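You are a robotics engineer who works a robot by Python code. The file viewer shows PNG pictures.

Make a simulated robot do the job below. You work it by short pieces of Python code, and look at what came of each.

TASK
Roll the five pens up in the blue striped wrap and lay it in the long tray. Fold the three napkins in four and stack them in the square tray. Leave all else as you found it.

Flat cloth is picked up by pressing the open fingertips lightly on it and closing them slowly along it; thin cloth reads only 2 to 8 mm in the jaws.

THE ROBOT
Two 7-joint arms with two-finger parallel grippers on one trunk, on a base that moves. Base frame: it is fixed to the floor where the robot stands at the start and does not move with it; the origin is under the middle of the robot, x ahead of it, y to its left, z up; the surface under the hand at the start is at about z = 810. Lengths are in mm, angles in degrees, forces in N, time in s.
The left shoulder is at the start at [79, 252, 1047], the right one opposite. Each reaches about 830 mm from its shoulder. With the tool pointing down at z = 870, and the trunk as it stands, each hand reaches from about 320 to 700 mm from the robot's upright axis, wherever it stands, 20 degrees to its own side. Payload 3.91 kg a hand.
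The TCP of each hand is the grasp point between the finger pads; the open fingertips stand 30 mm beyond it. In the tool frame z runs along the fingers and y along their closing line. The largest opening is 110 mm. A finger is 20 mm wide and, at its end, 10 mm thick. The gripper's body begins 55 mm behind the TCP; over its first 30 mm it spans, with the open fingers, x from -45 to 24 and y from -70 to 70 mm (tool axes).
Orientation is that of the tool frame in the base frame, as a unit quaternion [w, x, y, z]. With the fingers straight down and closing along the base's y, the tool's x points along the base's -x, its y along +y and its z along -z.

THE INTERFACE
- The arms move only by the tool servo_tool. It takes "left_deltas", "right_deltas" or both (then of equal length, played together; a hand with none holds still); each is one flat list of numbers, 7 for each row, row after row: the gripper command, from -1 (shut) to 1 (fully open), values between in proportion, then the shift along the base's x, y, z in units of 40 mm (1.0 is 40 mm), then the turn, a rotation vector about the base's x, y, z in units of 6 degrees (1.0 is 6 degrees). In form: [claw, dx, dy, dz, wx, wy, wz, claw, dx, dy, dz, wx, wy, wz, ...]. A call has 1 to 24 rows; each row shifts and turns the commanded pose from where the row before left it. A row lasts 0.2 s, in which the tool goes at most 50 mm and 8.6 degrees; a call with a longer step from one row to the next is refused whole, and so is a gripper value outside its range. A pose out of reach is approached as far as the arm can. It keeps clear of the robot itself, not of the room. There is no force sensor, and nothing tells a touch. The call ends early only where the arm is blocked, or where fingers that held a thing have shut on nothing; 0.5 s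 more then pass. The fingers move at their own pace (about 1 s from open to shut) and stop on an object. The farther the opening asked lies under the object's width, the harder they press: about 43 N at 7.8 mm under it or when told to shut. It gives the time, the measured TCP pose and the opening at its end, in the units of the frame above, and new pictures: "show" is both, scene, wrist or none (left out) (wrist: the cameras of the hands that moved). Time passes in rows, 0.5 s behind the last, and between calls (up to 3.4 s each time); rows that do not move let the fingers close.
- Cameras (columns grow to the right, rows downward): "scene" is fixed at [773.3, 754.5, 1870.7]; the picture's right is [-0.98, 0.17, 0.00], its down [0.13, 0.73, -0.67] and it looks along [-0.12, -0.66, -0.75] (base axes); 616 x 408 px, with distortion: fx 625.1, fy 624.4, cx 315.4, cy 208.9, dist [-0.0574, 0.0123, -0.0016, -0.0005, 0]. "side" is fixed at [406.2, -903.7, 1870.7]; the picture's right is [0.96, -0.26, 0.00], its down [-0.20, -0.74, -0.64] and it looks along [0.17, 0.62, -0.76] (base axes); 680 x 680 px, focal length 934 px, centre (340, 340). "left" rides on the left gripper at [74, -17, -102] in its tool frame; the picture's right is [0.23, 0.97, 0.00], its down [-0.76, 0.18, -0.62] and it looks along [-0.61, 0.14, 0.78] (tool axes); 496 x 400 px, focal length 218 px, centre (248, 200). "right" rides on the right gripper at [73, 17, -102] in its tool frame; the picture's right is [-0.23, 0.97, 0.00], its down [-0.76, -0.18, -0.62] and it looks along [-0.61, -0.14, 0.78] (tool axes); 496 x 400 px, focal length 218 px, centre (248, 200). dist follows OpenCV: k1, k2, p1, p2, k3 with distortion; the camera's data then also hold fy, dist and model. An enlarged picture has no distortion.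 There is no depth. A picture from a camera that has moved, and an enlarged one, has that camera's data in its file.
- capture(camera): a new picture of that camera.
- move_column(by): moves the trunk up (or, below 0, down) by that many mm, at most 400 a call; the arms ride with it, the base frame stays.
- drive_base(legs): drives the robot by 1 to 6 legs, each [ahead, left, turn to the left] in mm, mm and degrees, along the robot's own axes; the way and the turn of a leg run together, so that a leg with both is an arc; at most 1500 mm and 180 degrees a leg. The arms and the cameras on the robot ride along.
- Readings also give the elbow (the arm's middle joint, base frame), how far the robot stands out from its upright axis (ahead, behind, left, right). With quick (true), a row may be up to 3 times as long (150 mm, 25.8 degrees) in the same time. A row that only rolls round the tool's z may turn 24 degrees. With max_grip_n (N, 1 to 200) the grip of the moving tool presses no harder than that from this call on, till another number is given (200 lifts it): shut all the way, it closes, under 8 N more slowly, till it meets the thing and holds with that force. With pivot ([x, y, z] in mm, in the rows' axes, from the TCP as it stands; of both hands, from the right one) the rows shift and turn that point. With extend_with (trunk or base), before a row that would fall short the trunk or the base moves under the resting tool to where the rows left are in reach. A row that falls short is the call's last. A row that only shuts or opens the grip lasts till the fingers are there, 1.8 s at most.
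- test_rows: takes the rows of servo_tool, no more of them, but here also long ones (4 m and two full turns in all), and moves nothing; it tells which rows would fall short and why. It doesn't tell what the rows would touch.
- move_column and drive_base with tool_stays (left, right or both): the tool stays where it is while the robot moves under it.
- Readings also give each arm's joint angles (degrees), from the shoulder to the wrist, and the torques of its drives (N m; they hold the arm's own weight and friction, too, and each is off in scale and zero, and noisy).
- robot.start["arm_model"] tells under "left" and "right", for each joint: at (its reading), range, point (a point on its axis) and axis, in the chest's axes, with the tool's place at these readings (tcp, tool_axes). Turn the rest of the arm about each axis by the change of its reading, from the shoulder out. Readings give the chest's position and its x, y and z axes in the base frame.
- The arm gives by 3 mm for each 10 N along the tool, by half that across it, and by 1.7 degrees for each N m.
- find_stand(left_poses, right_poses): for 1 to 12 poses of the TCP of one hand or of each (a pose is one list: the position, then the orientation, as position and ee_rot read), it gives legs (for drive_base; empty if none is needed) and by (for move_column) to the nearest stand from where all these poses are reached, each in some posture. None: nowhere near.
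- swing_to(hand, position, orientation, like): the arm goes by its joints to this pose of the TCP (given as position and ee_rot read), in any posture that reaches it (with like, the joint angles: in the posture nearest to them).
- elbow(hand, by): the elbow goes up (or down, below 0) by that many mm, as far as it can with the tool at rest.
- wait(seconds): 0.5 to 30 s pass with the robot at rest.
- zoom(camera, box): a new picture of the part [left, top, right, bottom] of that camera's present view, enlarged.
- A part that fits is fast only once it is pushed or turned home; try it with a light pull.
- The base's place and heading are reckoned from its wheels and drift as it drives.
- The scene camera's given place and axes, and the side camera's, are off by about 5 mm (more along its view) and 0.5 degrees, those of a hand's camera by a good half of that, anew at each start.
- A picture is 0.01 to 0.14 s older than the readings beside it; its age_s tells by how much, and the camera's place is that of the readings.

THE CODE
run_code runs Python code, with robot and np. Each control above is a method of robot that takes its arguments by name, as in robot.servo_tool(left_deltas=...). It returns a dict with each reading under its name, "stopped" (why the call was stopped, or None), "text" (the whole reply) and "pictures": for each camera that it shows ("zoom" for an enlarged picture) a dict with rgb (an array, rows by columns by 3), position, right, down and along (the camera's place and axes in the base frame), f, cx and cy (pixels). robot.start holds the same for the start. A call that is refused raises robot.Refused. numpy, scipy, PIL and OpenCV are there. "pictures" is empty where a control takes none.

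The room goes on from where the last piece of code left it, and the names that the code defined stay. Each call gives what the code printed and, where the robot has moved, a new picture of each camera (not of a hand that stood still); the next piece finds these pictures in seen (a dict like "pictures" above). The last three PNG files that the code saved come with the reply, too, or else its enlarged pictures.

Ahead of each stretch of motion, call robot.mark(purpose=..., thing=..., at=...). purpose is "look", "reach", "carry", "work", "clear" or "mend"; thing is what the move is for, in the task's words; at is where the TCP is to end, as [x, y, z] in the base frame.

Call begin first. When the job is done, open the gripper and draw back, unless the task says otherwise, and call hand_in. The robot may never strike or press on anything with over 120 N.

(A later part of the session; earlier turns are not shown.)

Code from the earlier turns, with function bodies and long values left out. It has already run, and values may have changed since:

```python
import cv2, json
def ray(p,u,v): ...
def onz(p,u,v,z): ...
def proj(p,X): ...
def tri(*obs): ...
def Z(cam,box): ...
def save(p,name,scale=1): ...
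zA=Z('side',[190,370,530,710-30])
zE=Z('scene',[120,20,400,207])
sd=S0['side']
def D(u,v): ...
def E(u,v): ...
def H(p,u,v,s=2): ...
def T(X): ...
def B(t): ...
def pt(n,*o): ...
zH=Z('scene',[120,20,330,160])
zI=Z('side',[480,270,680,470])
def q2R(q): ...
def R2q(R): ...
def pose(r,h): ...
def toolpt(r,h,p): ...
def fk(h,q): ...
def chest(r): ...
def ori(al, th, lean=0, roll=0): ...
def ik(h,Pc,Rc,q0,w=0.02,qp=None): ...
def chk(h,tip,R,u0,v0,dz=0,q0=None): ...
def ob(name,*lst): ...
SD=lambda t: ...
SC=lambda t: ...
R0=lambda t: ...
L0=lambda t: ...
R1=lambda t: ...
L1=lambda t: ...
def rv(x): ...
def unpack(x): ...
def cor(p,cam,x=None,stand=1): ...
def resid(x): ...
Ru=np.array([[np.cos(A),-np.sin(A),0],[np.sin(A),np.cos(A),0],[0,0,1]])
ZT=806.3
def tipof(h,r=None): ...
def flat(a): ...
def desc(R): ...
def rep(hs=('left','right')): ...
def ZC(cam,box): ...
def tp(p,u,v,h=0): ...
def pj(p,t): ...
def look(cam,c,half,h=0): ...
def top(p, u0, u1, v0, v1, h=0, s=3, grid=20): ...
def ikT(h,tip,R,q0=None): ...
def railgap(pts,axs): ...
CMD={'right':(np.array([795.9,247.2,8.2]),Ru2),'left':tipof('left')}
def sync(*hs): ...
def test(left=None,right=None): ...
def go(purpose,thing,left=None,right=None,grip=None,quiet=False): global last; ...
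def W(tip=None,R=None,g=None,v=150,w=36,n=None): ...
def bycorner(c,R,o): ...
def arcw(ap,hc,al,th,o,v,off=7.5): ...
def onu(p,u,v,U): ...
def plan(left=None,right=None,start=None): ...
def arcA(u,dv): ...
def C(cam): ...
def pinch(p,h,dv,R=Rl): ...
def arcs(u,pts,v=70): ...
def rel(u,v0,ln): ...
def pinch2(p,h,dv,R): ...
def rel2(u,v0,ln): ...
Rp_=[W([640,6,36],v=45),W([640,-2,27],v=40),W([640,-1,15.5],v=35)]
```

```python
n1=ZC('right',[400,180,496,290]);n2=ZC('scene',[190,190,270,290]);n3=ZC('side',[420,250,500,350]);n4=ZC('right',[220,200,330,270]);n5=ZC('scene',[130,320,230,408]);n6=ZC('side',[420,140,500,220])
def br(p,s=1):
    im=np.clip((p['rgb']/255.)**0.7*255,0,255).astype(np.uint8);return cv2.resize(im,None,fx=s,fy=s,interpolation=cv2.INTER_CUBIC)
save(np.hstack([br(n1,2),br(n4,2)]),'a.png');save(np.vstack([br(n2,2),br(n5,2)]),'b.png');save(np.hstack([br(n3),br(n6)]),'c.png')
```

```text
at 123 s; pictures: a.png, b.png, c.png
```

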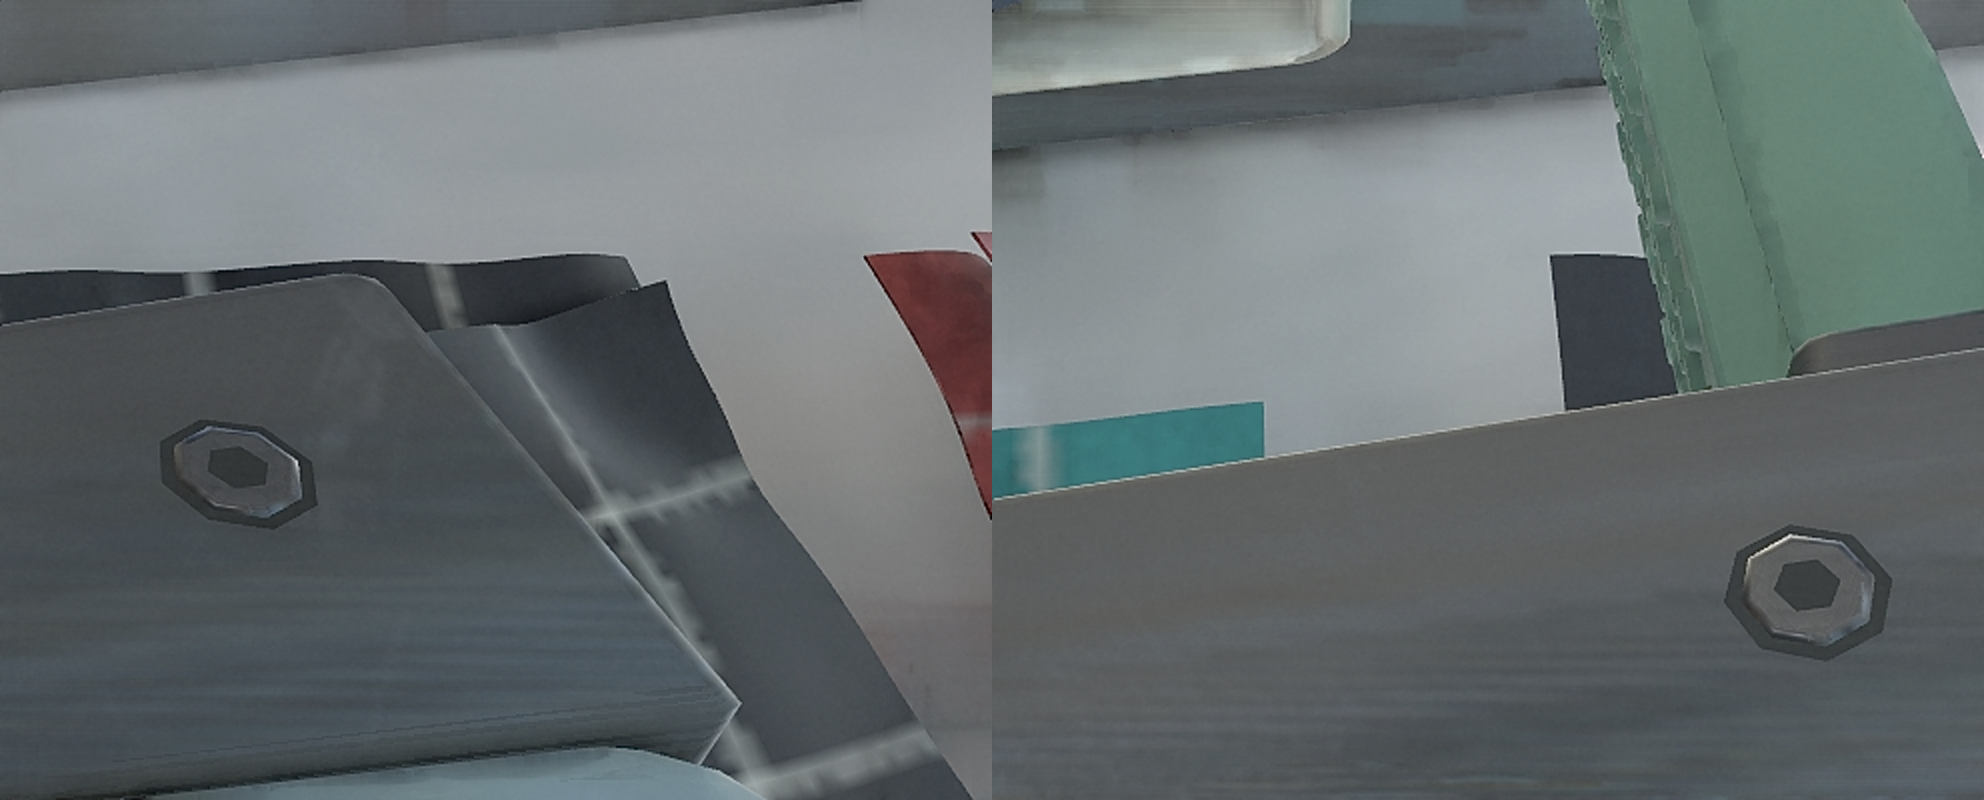

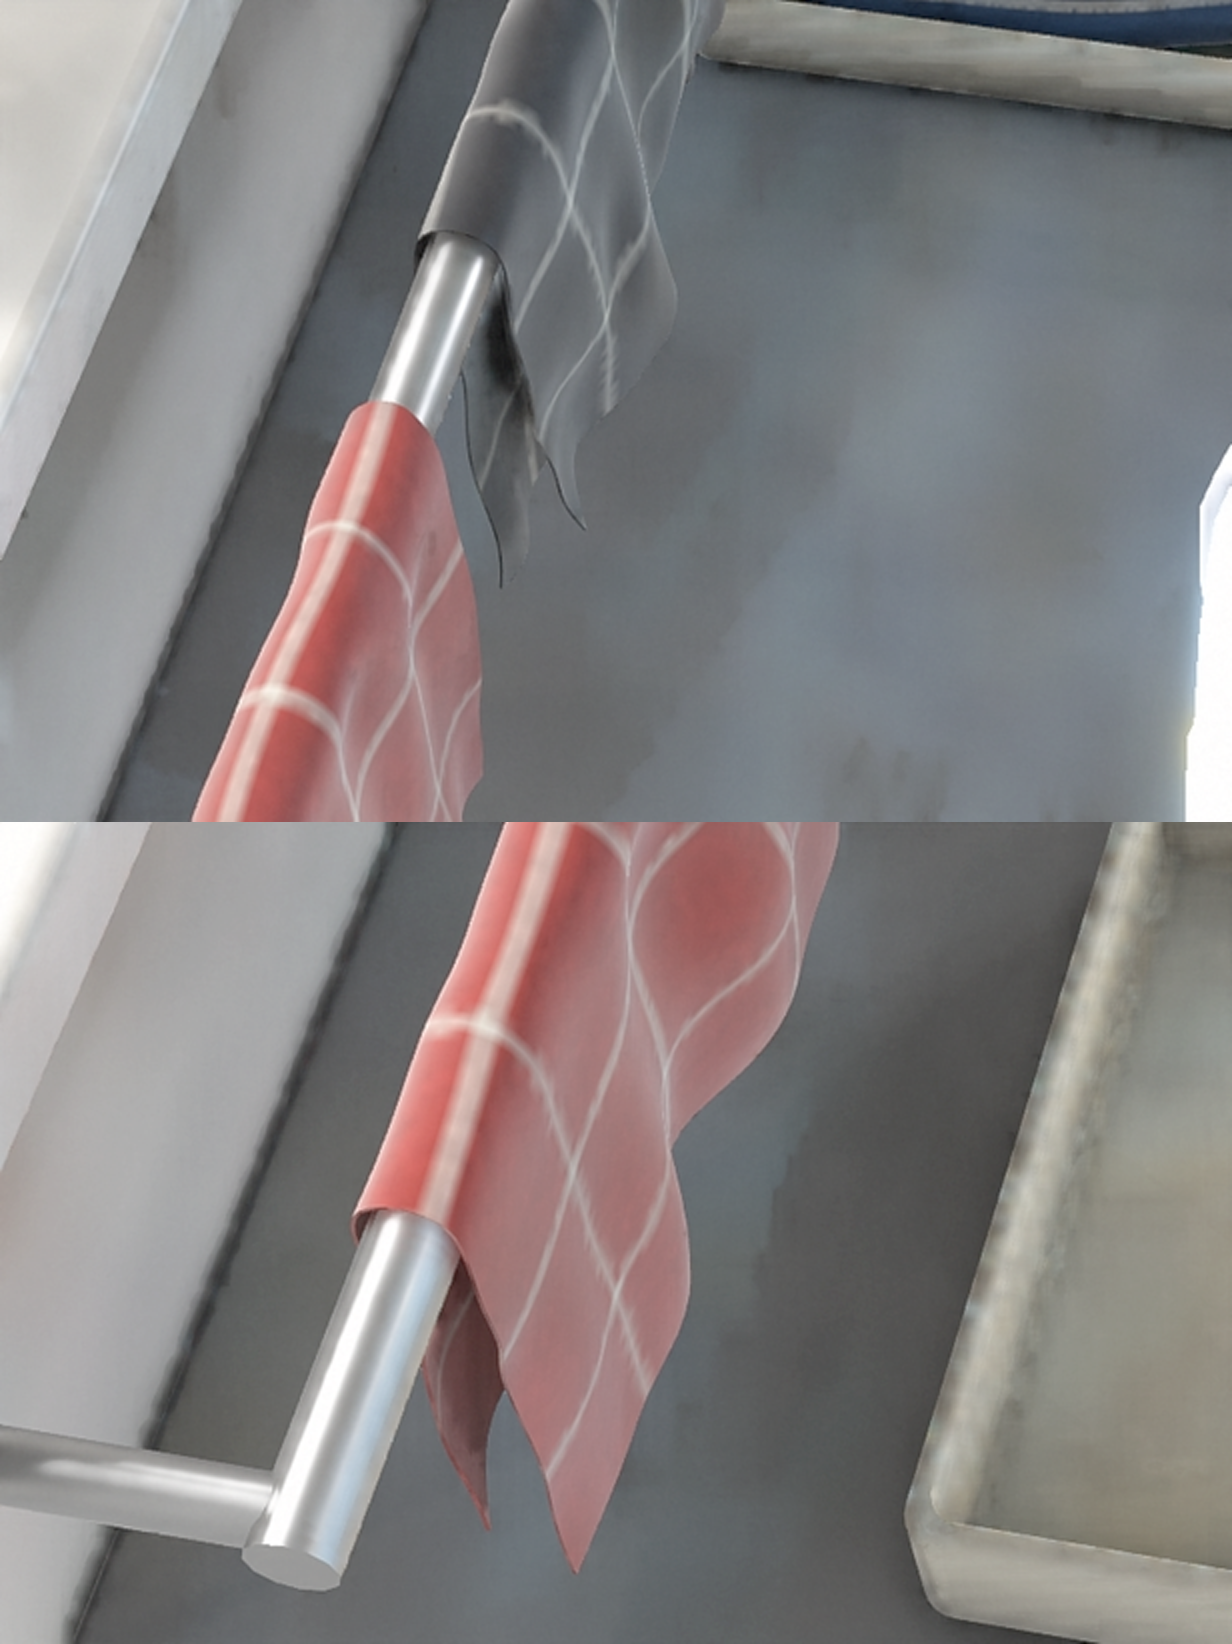

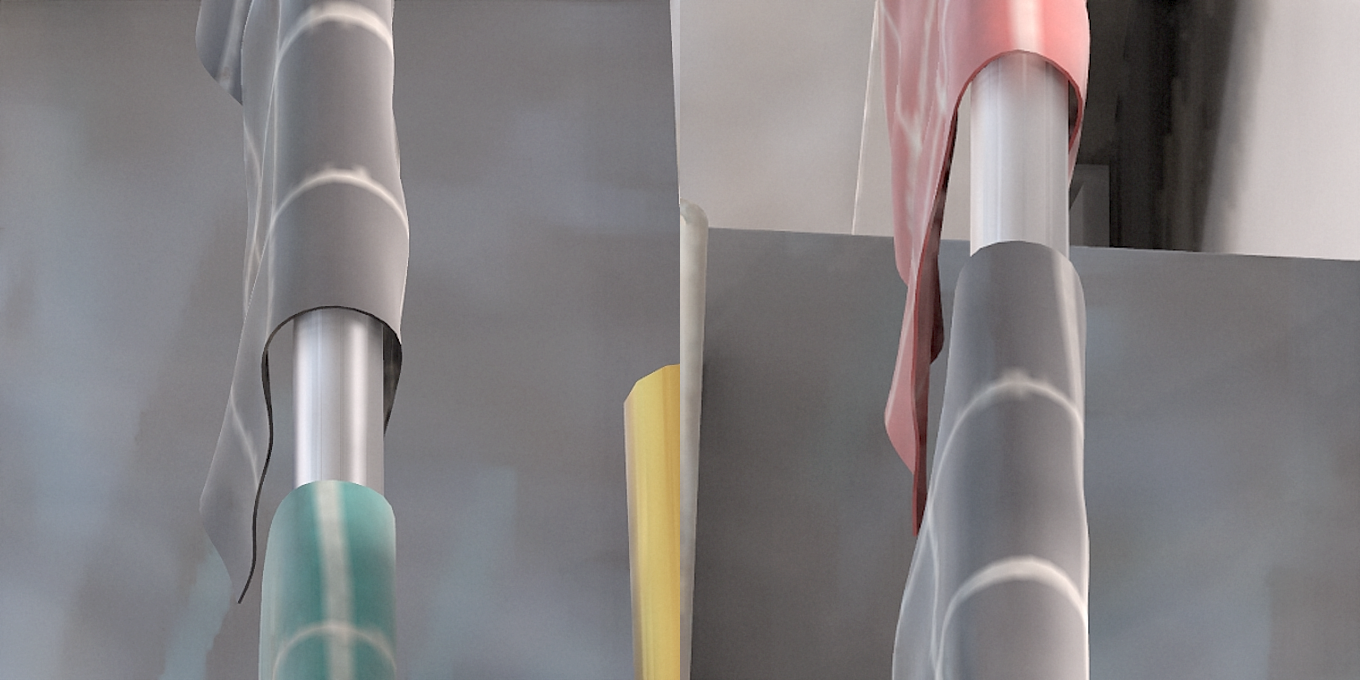

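```python
def t3(*o):
    X,e=tri(*o);return (T(X)-[0,0,ZT]).round(1),e
print('grey L front',t3(H(n1,666,282),H(n2,586,529)))
print('grey L back',t3(H(n1,625,256),H(n2,501,587)))
print('grey R front',onu(n3,241,602,762),onu(n3,241,602,758), 'right cam',onu(*H(n4,1550-992,255),778),onu(*H(n4,1550-992,255),762))
print('grey R tri',t3(H(n4,1550-992,255),(n3,241,602)))
print('red R front',t3(H(n1,864,256),(n6,917-680,535)))
def onv(p,u,v,V):
    o,d=ray(p,u,v);o=T(o)-[0,0,ZT];d=Ru@d;return o+d*(V-o[1])/d[1]
print('grey R front',onv(n3,241,602,77),'red R',onv(n6,917-680,535,357))
print('red L front',onv(*H(n5,577,1573-822),587),'back',onv(*H(n5,489,1529-822),587))
print('green L',onu(*H(n4,1263-992,402),778),onu(*H(n4,1263-992,402),762))
zEc=cor(zE,'scene');print('green L front',onv(*H(zEc,482,490,1.6),27),'green R front',onv(cor(zA,'side'),501,390,-204))
```

```text
grey L front (array([754.7, 298.8, 115.1]), [0.2, 0.2])
grey L back (array([772.7, 310.9, 103.8]), [0.2, 0.2])
grey R front [762.  119.3  84.4] [758.   72.9 139.3] right cam [778.   79.9  81.3] [762.   77.2  87.6]
grey R tri (array([758.4,  87.4,  99.3]), [14.8, 14.8])
red R front (array([763.5, 352.7, 114.7]), [6.2, 6.2])
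grey R front [758.4  77.  134.5] red R [760.6 357.  118.2]
red L front [765.1 587.   88.8] back [779.1 587.  101.6]
green L [778.   30.4 101.2] [762.   30.3 106.4]
green L front [762.1  27.  105.2] green R front [ 756.  -204.   129.7]
at 123 s; pictures: none, as the robot has not moved
```

```python
sdc=cor(sd,'side');zIc=cor(zI,'side')
b=onu(zIc,525,185,880);print('yellow bracket',b)
print('yellow rail end',onv(zIc,108,135,b[1]+12),'towel top L',tp(zIc,115,297,b[2]+10),'towel low front',onv(sdc,478,515,b[1]-45))
print('sill',tp(cor(zH,'scene'),475/1.5,256/1.5,268))
def showik(h,t,R,q0=None):
    q,e,pts,axs=ikT(h,t,R,q0);print(h,t,q.round(),round(e,1),'elbow',pts[3].round(),'wrist',pts[5].round())
qL=[130,30,-90,100,90,-90,0];qR=[130,30,-90,100,-90,90,-20]
for ln in(0,15,30):
    showik('left',[768,285,217],ori(-90,0,ln),qL);showik('right',[768,100,217],ori(-90,0,ln),qR)
for ln in(35,45):
    showik('left',[575,305,12],ori(-90,0,ln),qL);showik('right',[575,120,12],ori(-90,0,ln),qR)
def P7(t,R): return flat(B(np.array(t,float)-30*R[:,2]+[0,0,ZT]))+R2q(Ru.T@R)
for dv in(0,-280,280):
    print(dv,robot.find_stand(left_poses=[P7([768,285+dv,217],ori(-90,0,0)),P7([768,285+dv,260],ori(-90,0,10)),P7([575,305,12],ori(-90,0,40))],right_poses=[P7([768,100+dv,217],ori(-90,0,0)),P7([768,100+dv,260],ori(-90,0,10)),P7([575,120,12],ori(-90,0,40))])['text'])
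```

```text
yellow bracket [ 880.  -209.1  503.9]
yellow rail end [ 784.8 -197.1  499.7] towel top L [ 782.3 -258.2  513.9] towel low front [ 781.9 -254.1  267.3]
sill [827.7 -38.1 268. ]
left [768, 285, 217] [ 145.    7.  -93.   50.  107. -103.  -46.] 0.0 elbow [535. 472. 360.] wrist [768. 285. 437.]
right [768, 100, 217] [145.  12. -95.  55. -72. 102. -46.] 0.0 elbow [532. -85. 362.] wrist [768. 100. 437.]
left [768, 285, 217] [144.  16. -89.  73.  94. -94. -33.] 0.0 elbow [531. 524. 355.] wrist [711. 285. 430.]
right [768, 100, 217] [144.  21. -89.  76. -86.  94. -35.] 0.0 elbow [ 525. -134.  353.] wrist [711. 100. 429.]
left [768, 285, 217] [143.  22. -88.  89.  80. -88. -23.] 0.0 elbow [525. 557. 348.] wrist [658. 285. 408.]
right [768, 100, 217] [ 142.   27.  -87.   92. -100.   88.  -25.] 0.0 elbow [ 518. -167.  342.] wrist [658. 100. 408.]
left [575, 305, 12] [ 128.   29. -105.  140.   50.  -92.   23.] 0.0 elbow [528. 596. 255.] wrist [449. 305. 192.]
right [575, 120, 12] [ 127.   27. -104.  139. -129.   94.   24.] 0.0 elbow [ 533. -171.  251.] wrist [449. 120. 192.]
left [575, 305, 12] [ 128.   25. -112.  143.   38.  -98.   32.] 0.0 elbow [536. 577. 256.] wrist [420. 305. 168.]
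right [575, 120, 12] [ 129.   23. -112.  142. -141.   98.   33.] 0.0 elbow [ 541. -149.  258.] wrist [420. 120. 168.]
0 legs: [[75.0, 75.0, 0.0], [0.0, 0.0, -15.0]]
by: 100.0
-280 legs: [[75.0, -225.0, 0.0]]
by: 200.0
280 legs: [[150.0, 225.0, 0.0], [0.0, 0.0, -15.0]]
by: 200.0
at 123 s; pictures: scene, side
```

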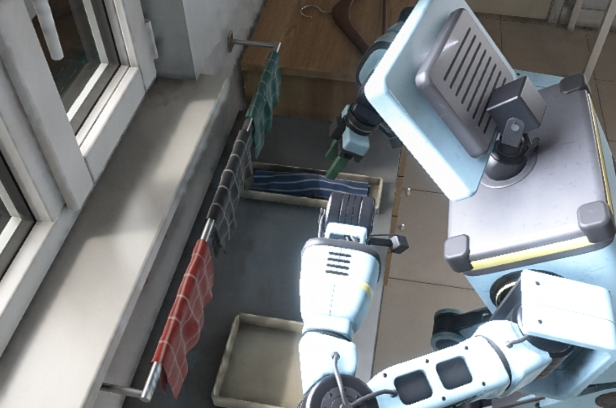

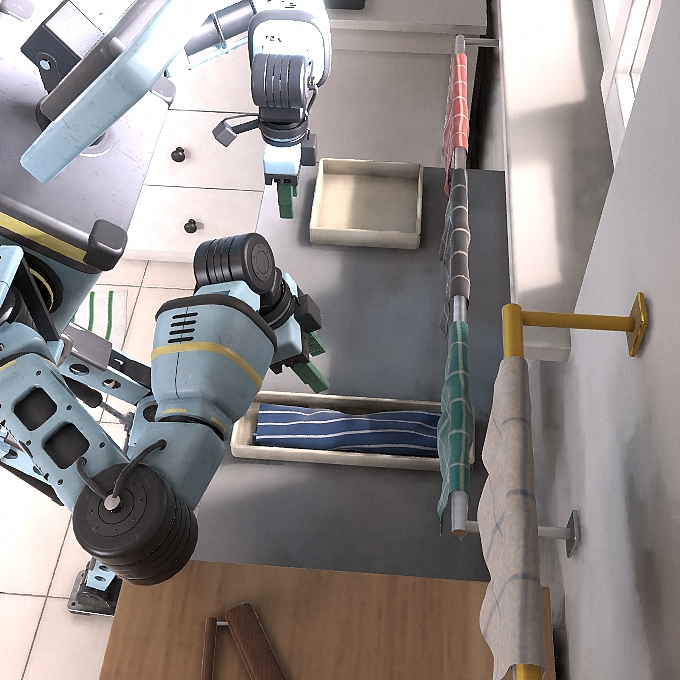

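```python
sync('left','right');CMD['right']=(CMD['right'][0]-[0,0,.5],CMD['right'][1])
RC=np.array([768.7,0,219.5])
def railpose(v,depth,ln,off=0):
    # fingertips 'depth' mm past the rail's axis along the tool; off = shift along the closing line (toward the wall)
    R=ori(-90,0,ln);return RC+[0,v,0]+depth*R[:,2]+off*R[:,1],R
n7=ZC('side',[420,160,500,310]);print(tp(n7,*pj(n7,[768.7,76,230])[0],230));save(top(n7,730,810,50,340,h=229,s=4),'a.png')
ln=12
def appr(v,p1):
    p,R=railpose(v,-24,ln);return [W(p1,ori(-45,10,8),44,v=190,w=42),W(p+[-30,0,25],R,v=150,w=42),W(p,R,v=90)]
Lp=appr(287,[620,320,225]);Rp_=appr(97,[665,65,225])
test(left=Lp,right=Rp_)
def tail(v): return [W(railpose(v,28,ln)[0]),W([690,v,300],ori(-90,0,25)),W([722,v+18,112],ori(-90,0,30)),W([590,v+18,10],ori(-90,0,30))]
test(left=Lp+tail(287),right=Rp_+tail(97))
```

```text
[768.7  76.  230. ]
15 rows every row is in reach
33 rows every row is in reach
at 123 s; pictures: scene, side, a.png
```

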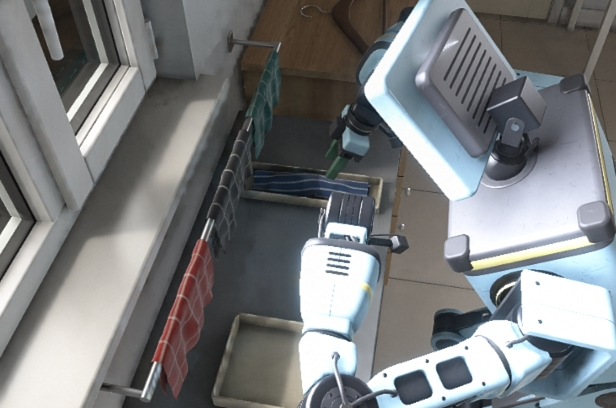

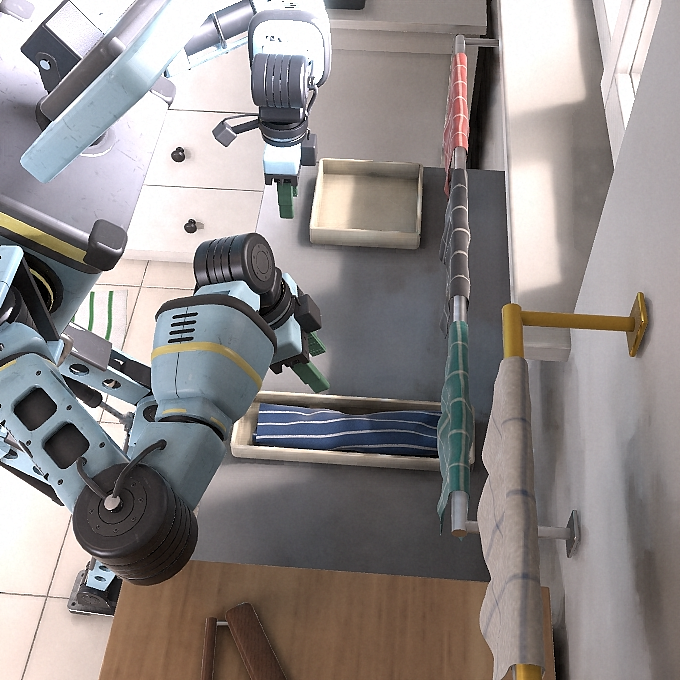

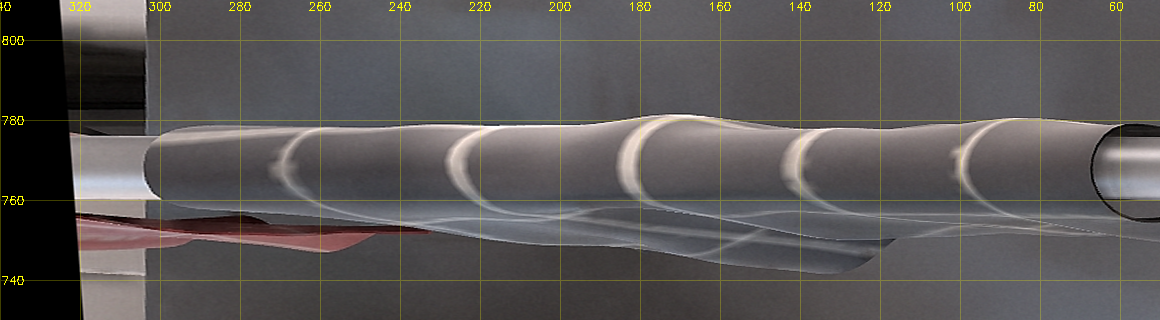

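```python
RC=np.array([768.2,0,219.5])
vL,vR=282,88
Lp=appr(vL,[620,320,225]);Rp_=appr(vR,[665,60,225])
go('reach','grey napkin',left=Lp,right=Rp_)
a=ZC('left',[120,40,380,250]);b=ZC('right',[120,40,380,250]);save(np.hstack([br(a,1.7),br(b,1.7)]),'a.png')
```

```text
t 126.8 15 rows
left tip [763.1 281.8 243.3] z [0.21, 0.01, -0.98] y [0.98, -0.0, 0.21] open 42.9 q [142.8, 13.2, -82.3, 66.7, 92.8, -101.7, -35.9] elbow [ 534.  508. 1161.] tau [19.19, 1.33, 7.08, -1.26, -0.34, 0.18, 0.05]
right tip [763.7  88.2 243.3] z [0.21, 0.0, -0.98] y [0.98, -0.0, 0.21] open 43.2 q [143.4, 20.1, -83.6, 71.1, -85.4, 101.1, -38.2] elbow [ 526. -131. 1161.] tau [17.5, 0.93, 7.59, -1.03, -0.2, -0.22, 0.0]
left measured-commanded [-0.1 -0.2  0.3] [ 0.3 -0.2  0. ]
right measured-commanded [0.4 0.2 0.4] [ 0.3  0.1 -0. ]
at 127 s; pictures: scene, right, left, side, a.png
```

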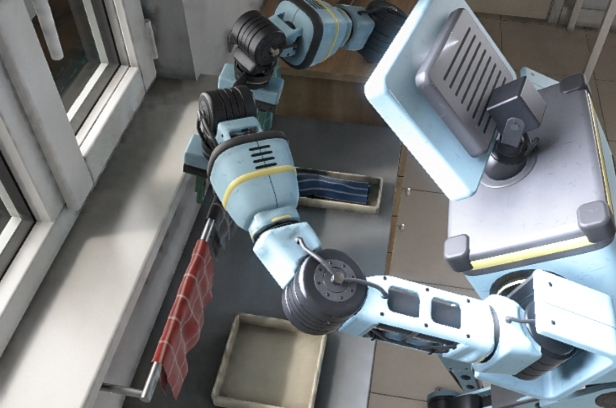

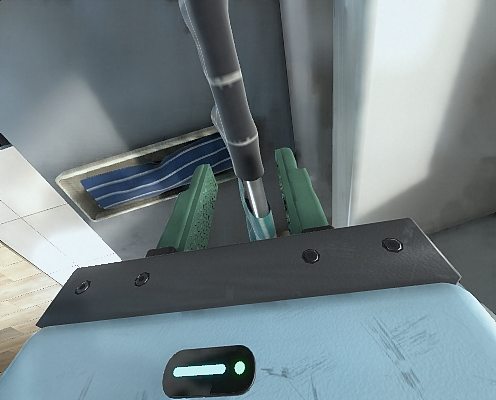

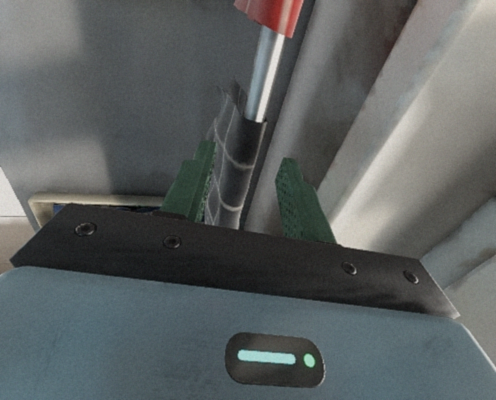

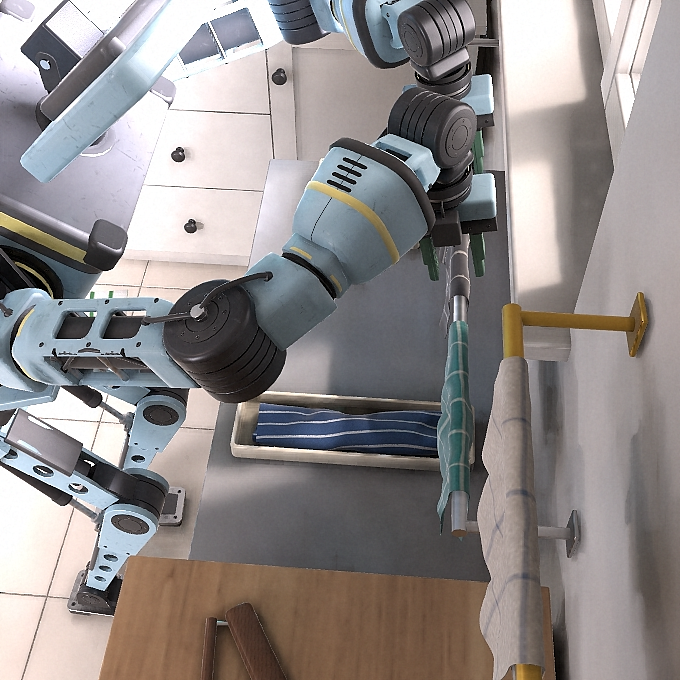

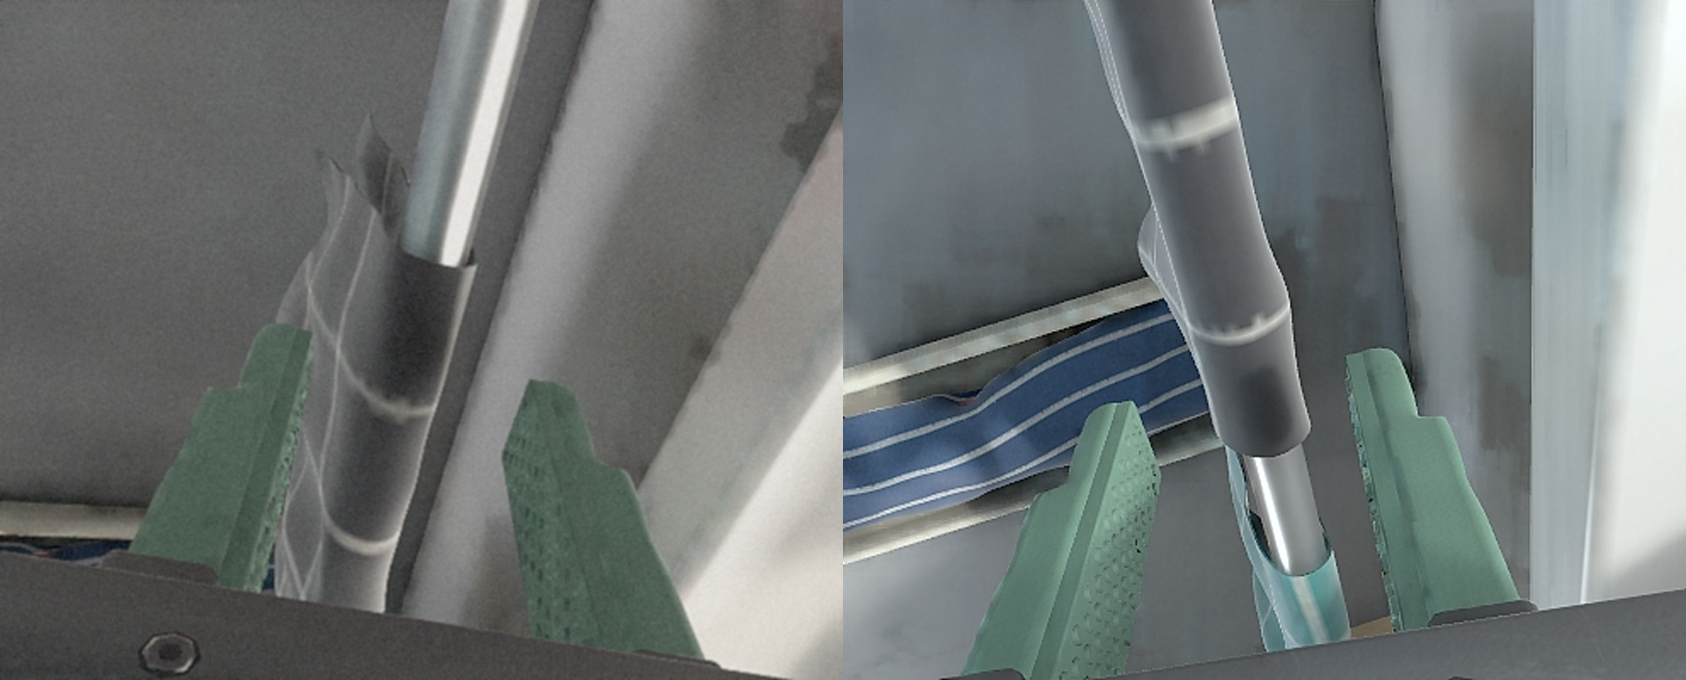

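```python
s=1.7;w0=843
for n,p,x0,x1,y in [('L',a,411,489,200),('L',a,439,526,50),('R',b,1250-w0,1311-w0,480),('R',b,1267-w0,1323-w0,545)]:
    A_=tp(*H(p,x0,y,s),219.5);B_=tp(*H(p,x1,y,s),219.5);print(n,(A_+B_)/2,B_-A_)
print('edge L',tp(*H(a,440,265,s),230),'edge R',tp(*H(b,1266-w0,456,s),230))
print('L front corner',t3(H(a,319,150,s),H(n2,586,529)),'L back corner',t3(H(a,370,114,s),H(n2,501,587)))
n8=ZC('scene',[205,120,275,220]);save(br(n8,2),'a.png')
for n,P_ in [('R front guess',[758,72,138]),('R back guess',[778,80,81])]: print(n,pj(n8,P_)*2)
```

```text
L [769.7 315.7 219.5] [16.3  2.9  0. ]
L [768.7 342.  219.5] [16.1  3.4  0. ]
R [768.6  53.4 219.5] [16.  -6.1  0. ]
R [767.9  30.  219.5] [15.7 -6.5  0. ]
edge L [767.4 305.8 230. ] edge R [765.6  68.9 230. ]
L front corner (array([756. , 296.9, 111.9]), [0.5, 0.5]) L back corner (array([773.4, 308.9, 101.4]), [0.3, 0.3])
R front guess [[714.9 352.2]]
R back guess [[650.4 518. ]]
at 127 s; pictures: a.png
```

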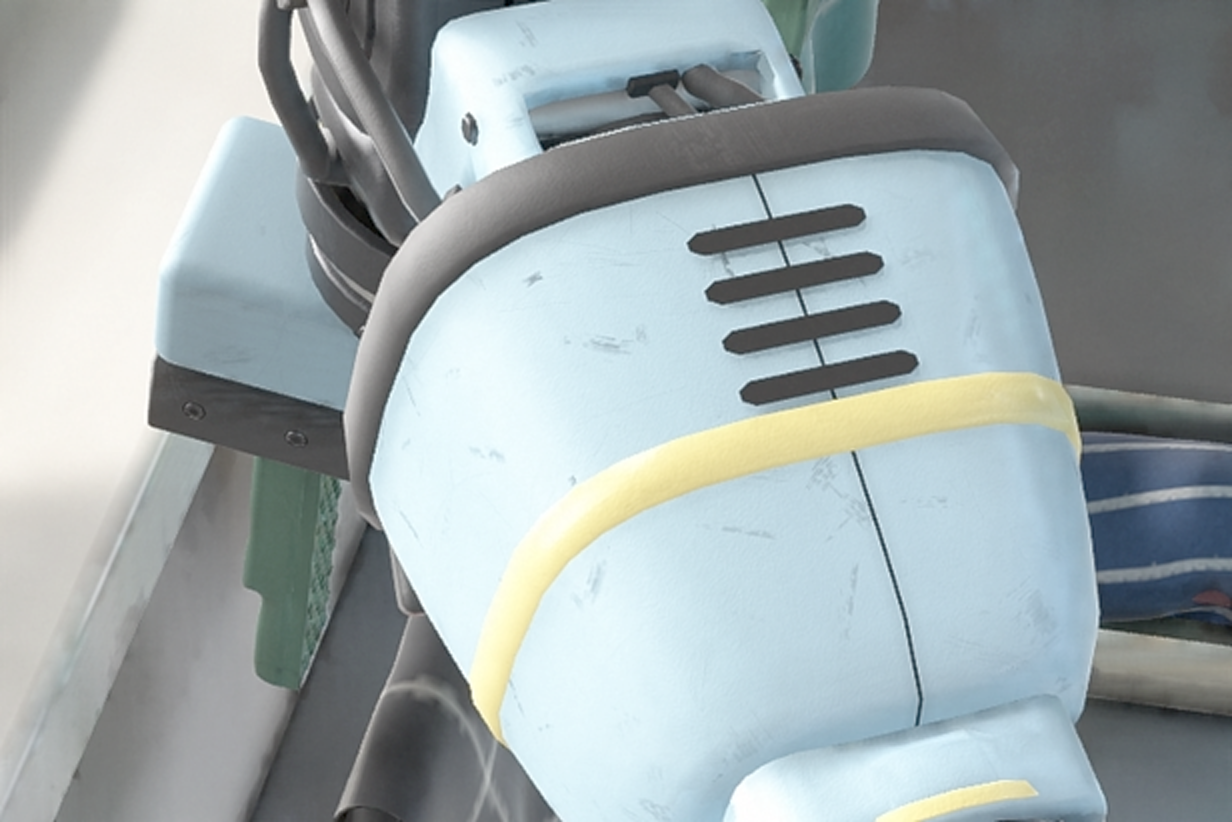

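```python
def RP(h,v,depth,off=0,l=None):
    p,R=railpose(v,depth,ln if l is None else l,off);return p+[{'left':-0.2,'right':0.3}[h],0,0],R
def stroke(h,v,d): return [W(*RP(h,v,3,4),v=70),W(*RP(h,v,3,13),v=30),W(*RP(h,v,3+d,13),v=30)]
go('work','grey napkin',left=stroke('left',vL,11),right=stroke('right',vR,28))
a=ZC('left',[120,40,380,250]);b=ZC('right',[120,40,380,250]);save(np.hstack([br(a,1.7),br(b,1.7)]),'a.png');n3=ZC('side',[410,240,510,360]);save(br(n3),'b.png')
```

```text
t 129.0 9 rows
left tip [782.5 281.4 209.2] z [0.21, 0.0, -0.98] y [0.98, -0.0, 0.21] open 43.2 q [139.9, 12.5, -84.4, 64.6, 91.0, -98.0, -37.7] elbow [ 540.  503. 1145.] tau [19.43, 1.92, 6.9, -1.24, -0.53, 0.38, -0.07]
right tip [787.   88.1 192.2] z [0.21, 0.0, -0.98] y [0.98, -0.0, 0.21] open 43.5 q [138.5, 19.6, -85.6, 69.5, -88.8, 96.3, -39.9] elbow [ 535. -127. 1135.] tau [18.2, 0.24, 7.69, -1.62, -0.51, -0.51, 0.01]
left measured-commanded [-1.2 -0.6  0.7] [ 0.2 -0.2 -0. ]
right measured-commanded [-0.6  0.1  0.4] [ 0.1  0.1 -0. ]
at 130 s; pictures: scene, right, left, side, a.png, b.png
```

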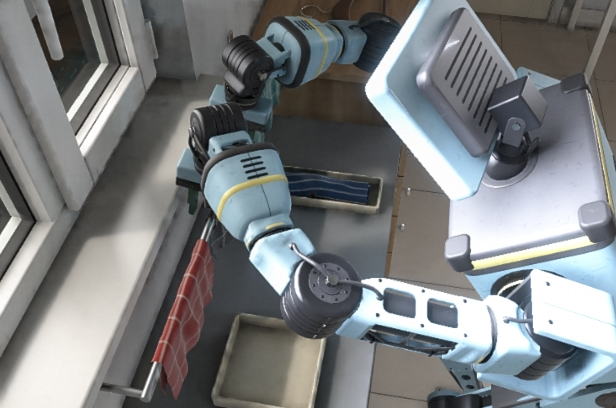

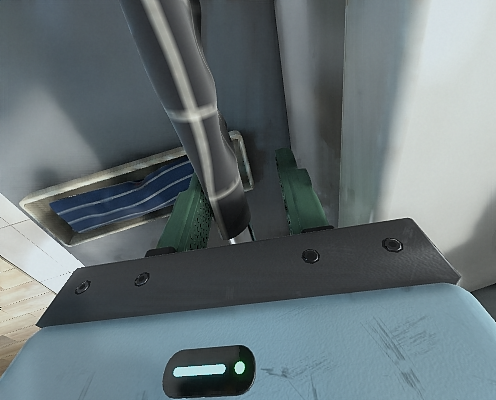

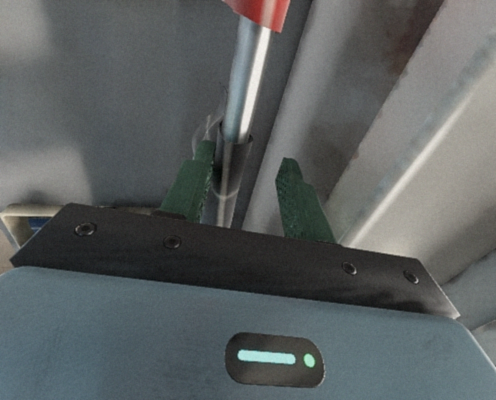

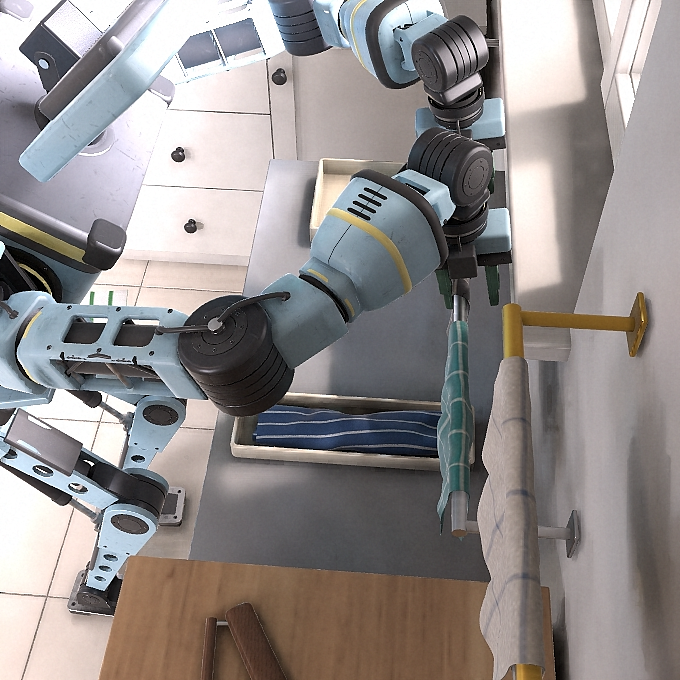

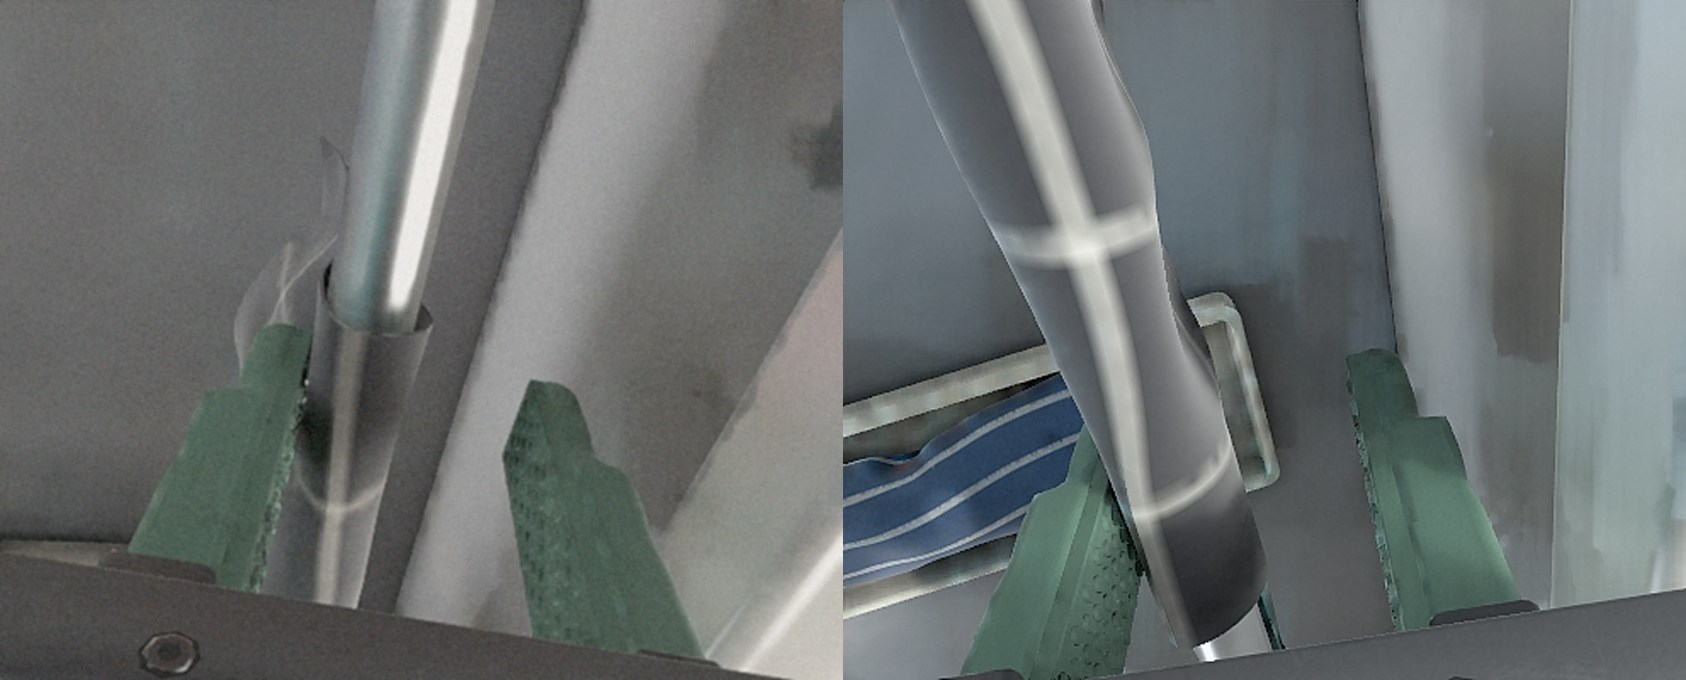

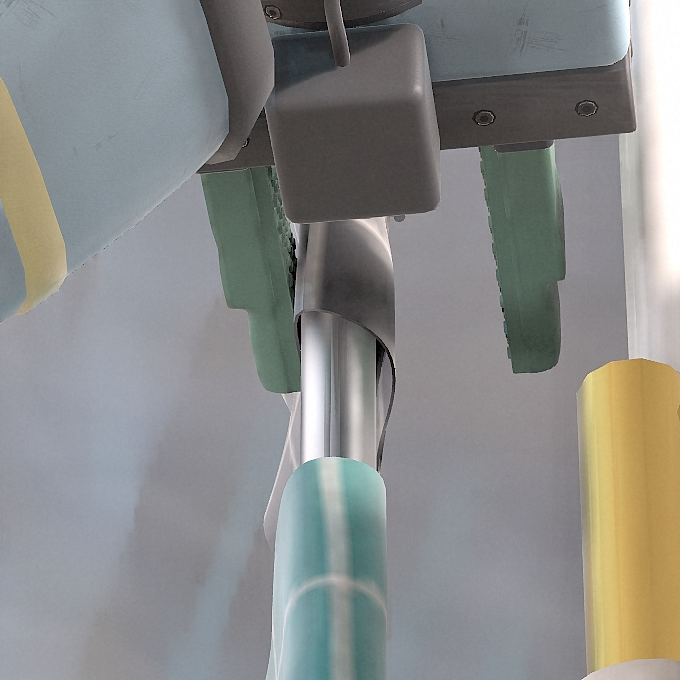

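```python
lnL,lnR=14,22
go('reach','grey napkin',left=[W(*RP('left',vL,13,5),v=40),W(*RP('left',vL,4,0,lnL),36,v=50)],right=[W(*RP('right',vR,30,5),v=40),W(*RP('right',vR,4,0,lnR),36,v=50)])
a=ZC('left',[120,40,380,250]);b=ZC('right',[120,40,380,250]);save(np.hstack([br(a,1.7),br(b,1.7)]),'a.png')
def railang(p,u,v,r=10.5):
    o,d=ray(p,u,v);o=T(o)-[0,0,ZT]-RC;d=Ru@d;o2=o[[0,2]];d2=d[[0,2]]
    A_=d2@d2;B_=o2@d2;t=(-B_-np.sqrt(max(0,B_*B_-A_*(o2@o2-r*r))))/A_;X=o+t*d
    return round(float(X[1])),round(float(np.degrees(np.arctan2(-X[0],X[2]))))
```

```text
t 131.3 4 rows
left tip [768.8 281.6 216.2] z [0.24, 0.0, -0.97] y [0.97, 0.0, 0.24] open 36.0 q [140.5, 14.9, -83.6, 70.8, 90.5, -98.1, -33.9] elbow [ 537.  516. 1148.] tau [18.87, 0.46, 7.55, -1.71, -0.25, 0.18, -0.01]
right tip [769.9  87.5 215.6] z [0.38, 0.0, -0.93] y [0.93, 0.0, 0.38] open 37.1 q [140.9, 25.5, -85.0, 84.7, -94.1, 92.7, -31.1] elbow [ 522. -161. 1145.] tau [16.79, -0.6, 8.38, -1.77, -0.26, -0.2, -0.02]
left measured-commanded [-0.2 -0.4  0.6] [0.2 0.  0.1]
right measured-commanded [-0.1 -0.5 -0.2] [ 0.1 -0.1  0.2]
at 132 s; pictures: scene, right, left, side, a.png
```

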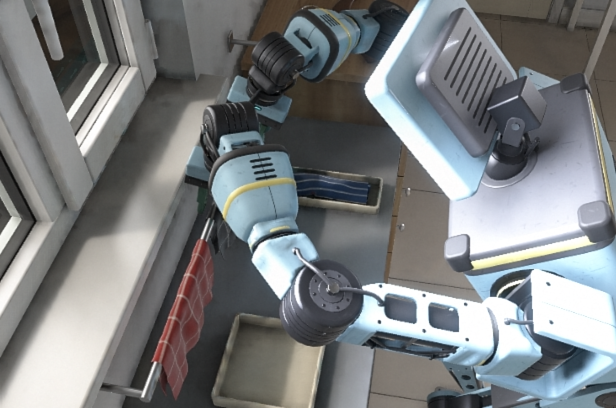

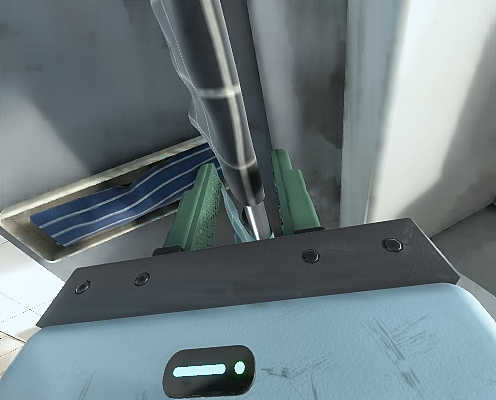

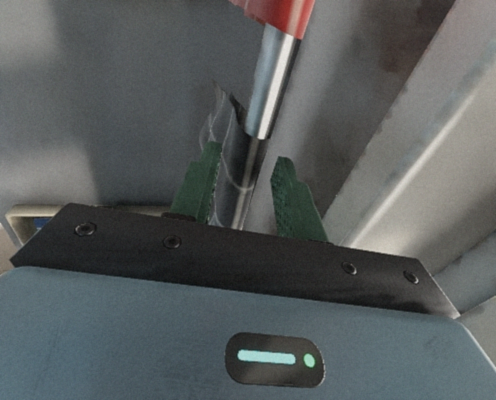

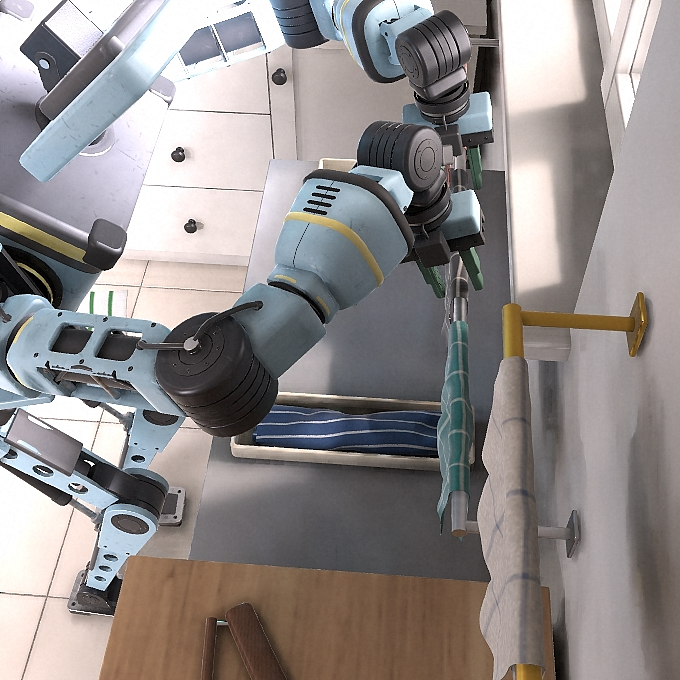

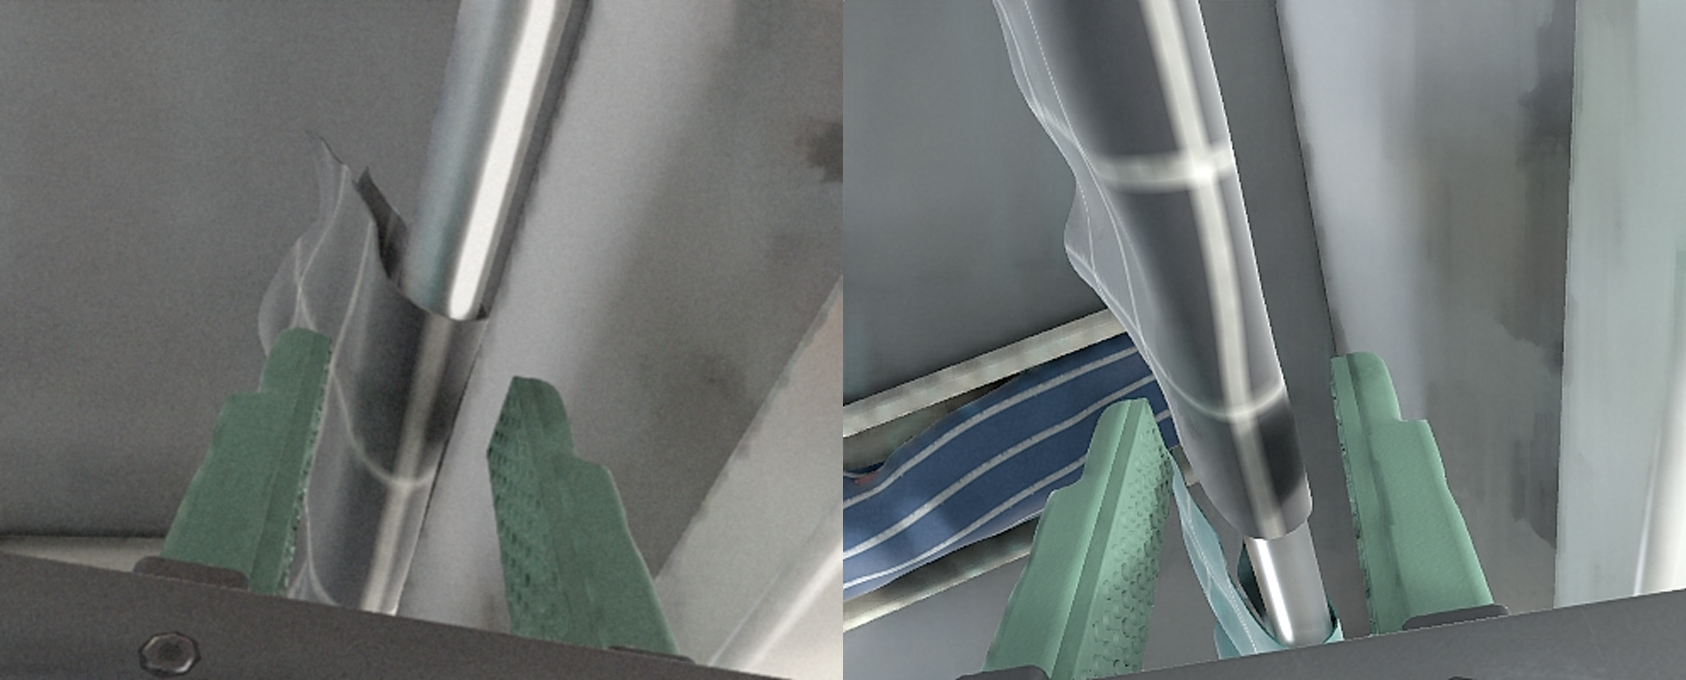

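```python
print('L',[railang(*H(a,*uv,s)) for uv in[(438,318),(420,410),(405,482)]])
print('R',[railang(*H(b,uv[0]-w0,uv[1],s)) for uv in[(1203,168),(1240,412),(1272,535)]])
print(onv(*H(a,307,130,s),303),onv(*H(a,366,168,s),303))
```

```text
L [(305, 13), (287, 7), (270, 2)]
R [(139, -10), (98, 16), (67, 19)]
[760.3 303.   92.8] [773.  303.  125.9]
at 132 s; pictures: none, as the robot has not moved
```

```python
lnL,lnR=6,13
def take(h,v,l): return [W(*RP(h,v,4,0,l),26,n=2),W(None,None,0,n=1),W(n=2)]
go('reach','grey napkin',left=take('left',vL,lnL),right=take('right',vR,lnR),grip=18)
go('carry','grey napkin',left=[W(*RP('left',vL,-16,0,lnL),v=20)],right=[W(*RP('right',vR,-16,0,lnR),v=20)])
a=ZC('left',[120,40,380,250]);b=ZC('right',[120,40,380,250]);save(np.hstack([br(a,1.7),br(b,1.7)]),'a.png');n3=ZC('side',[410,240,510,360]);save(br(n3),'b.png')
```

```text
t 133.6 5 rows
left tip [768.2 281.7 215.9] z [0.11, 0.0, -0.99] y [0.99, 0.0, 0.11] open 18.0 q [140.0, 10.9, -82.8, 60.5, 94.6, -103.2, -39.3] elbow [ 540.  494. 1146.] tau [19.9, 0.97, 6.84, -1.21, -0.15, 0.06, 0.04]
right tip [769.2  88.1 216.1] z [0.23, 0.01, -0.97] y [0.97, -0.0, 0.23] open 18.0 q [140.6, 21.6, -84.1, 74.5, -87.9, 98.0, -36.7] elbow [ 529. -139. 1146.] tau [18.28, 0.31, 7.95, -1.03, -0.15, -0.23, 0.04]
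left measured-commanded [-0.2 -0.3  0.4] [ 0.1 -0.2  0.1]
right measured-commanded [-0.2  0.1  0.5] [ 0.3 -0.2  0.1]
STOPPED stopped in row 5 (right hand): the held thing left the tool; the commanded pose is now the measured one
t 134.9 5 rows
left tip [766.1 281.2 233.7] z [0.11, 0.0, -0.99] y [0.99, -0.0, 0.11] open 4.1 q [141.5, 10.1, -81.9, 58.6, 94.9, -104.8, -40.0] elbow [ 538.  489. 1155.] tau [20.06, 0.64, 6.61, -0.89, -0.14, -0.01, 0.01]
right tip [765.6  88.  232.9] z [0.23, 0.0, -0.97] y [0.97, 0.0, 0.23] open 0.0 q [143.0, 21.1, -84.9, 73.4, -86.2, 98.8, -37.2] elbow [ 526. -136. 1158.] tau [18.01, -0.62, 7.48, -1.52, -0.21, -0.1, -0.04]
left measured-commanded [0. 0. 0.] [0. 0. 0.]
right measured-commanded [0. 0. 0.] [0. 0. 0.]
at 136 s; pictures: scene, right, left, side, a.png, b.png
```

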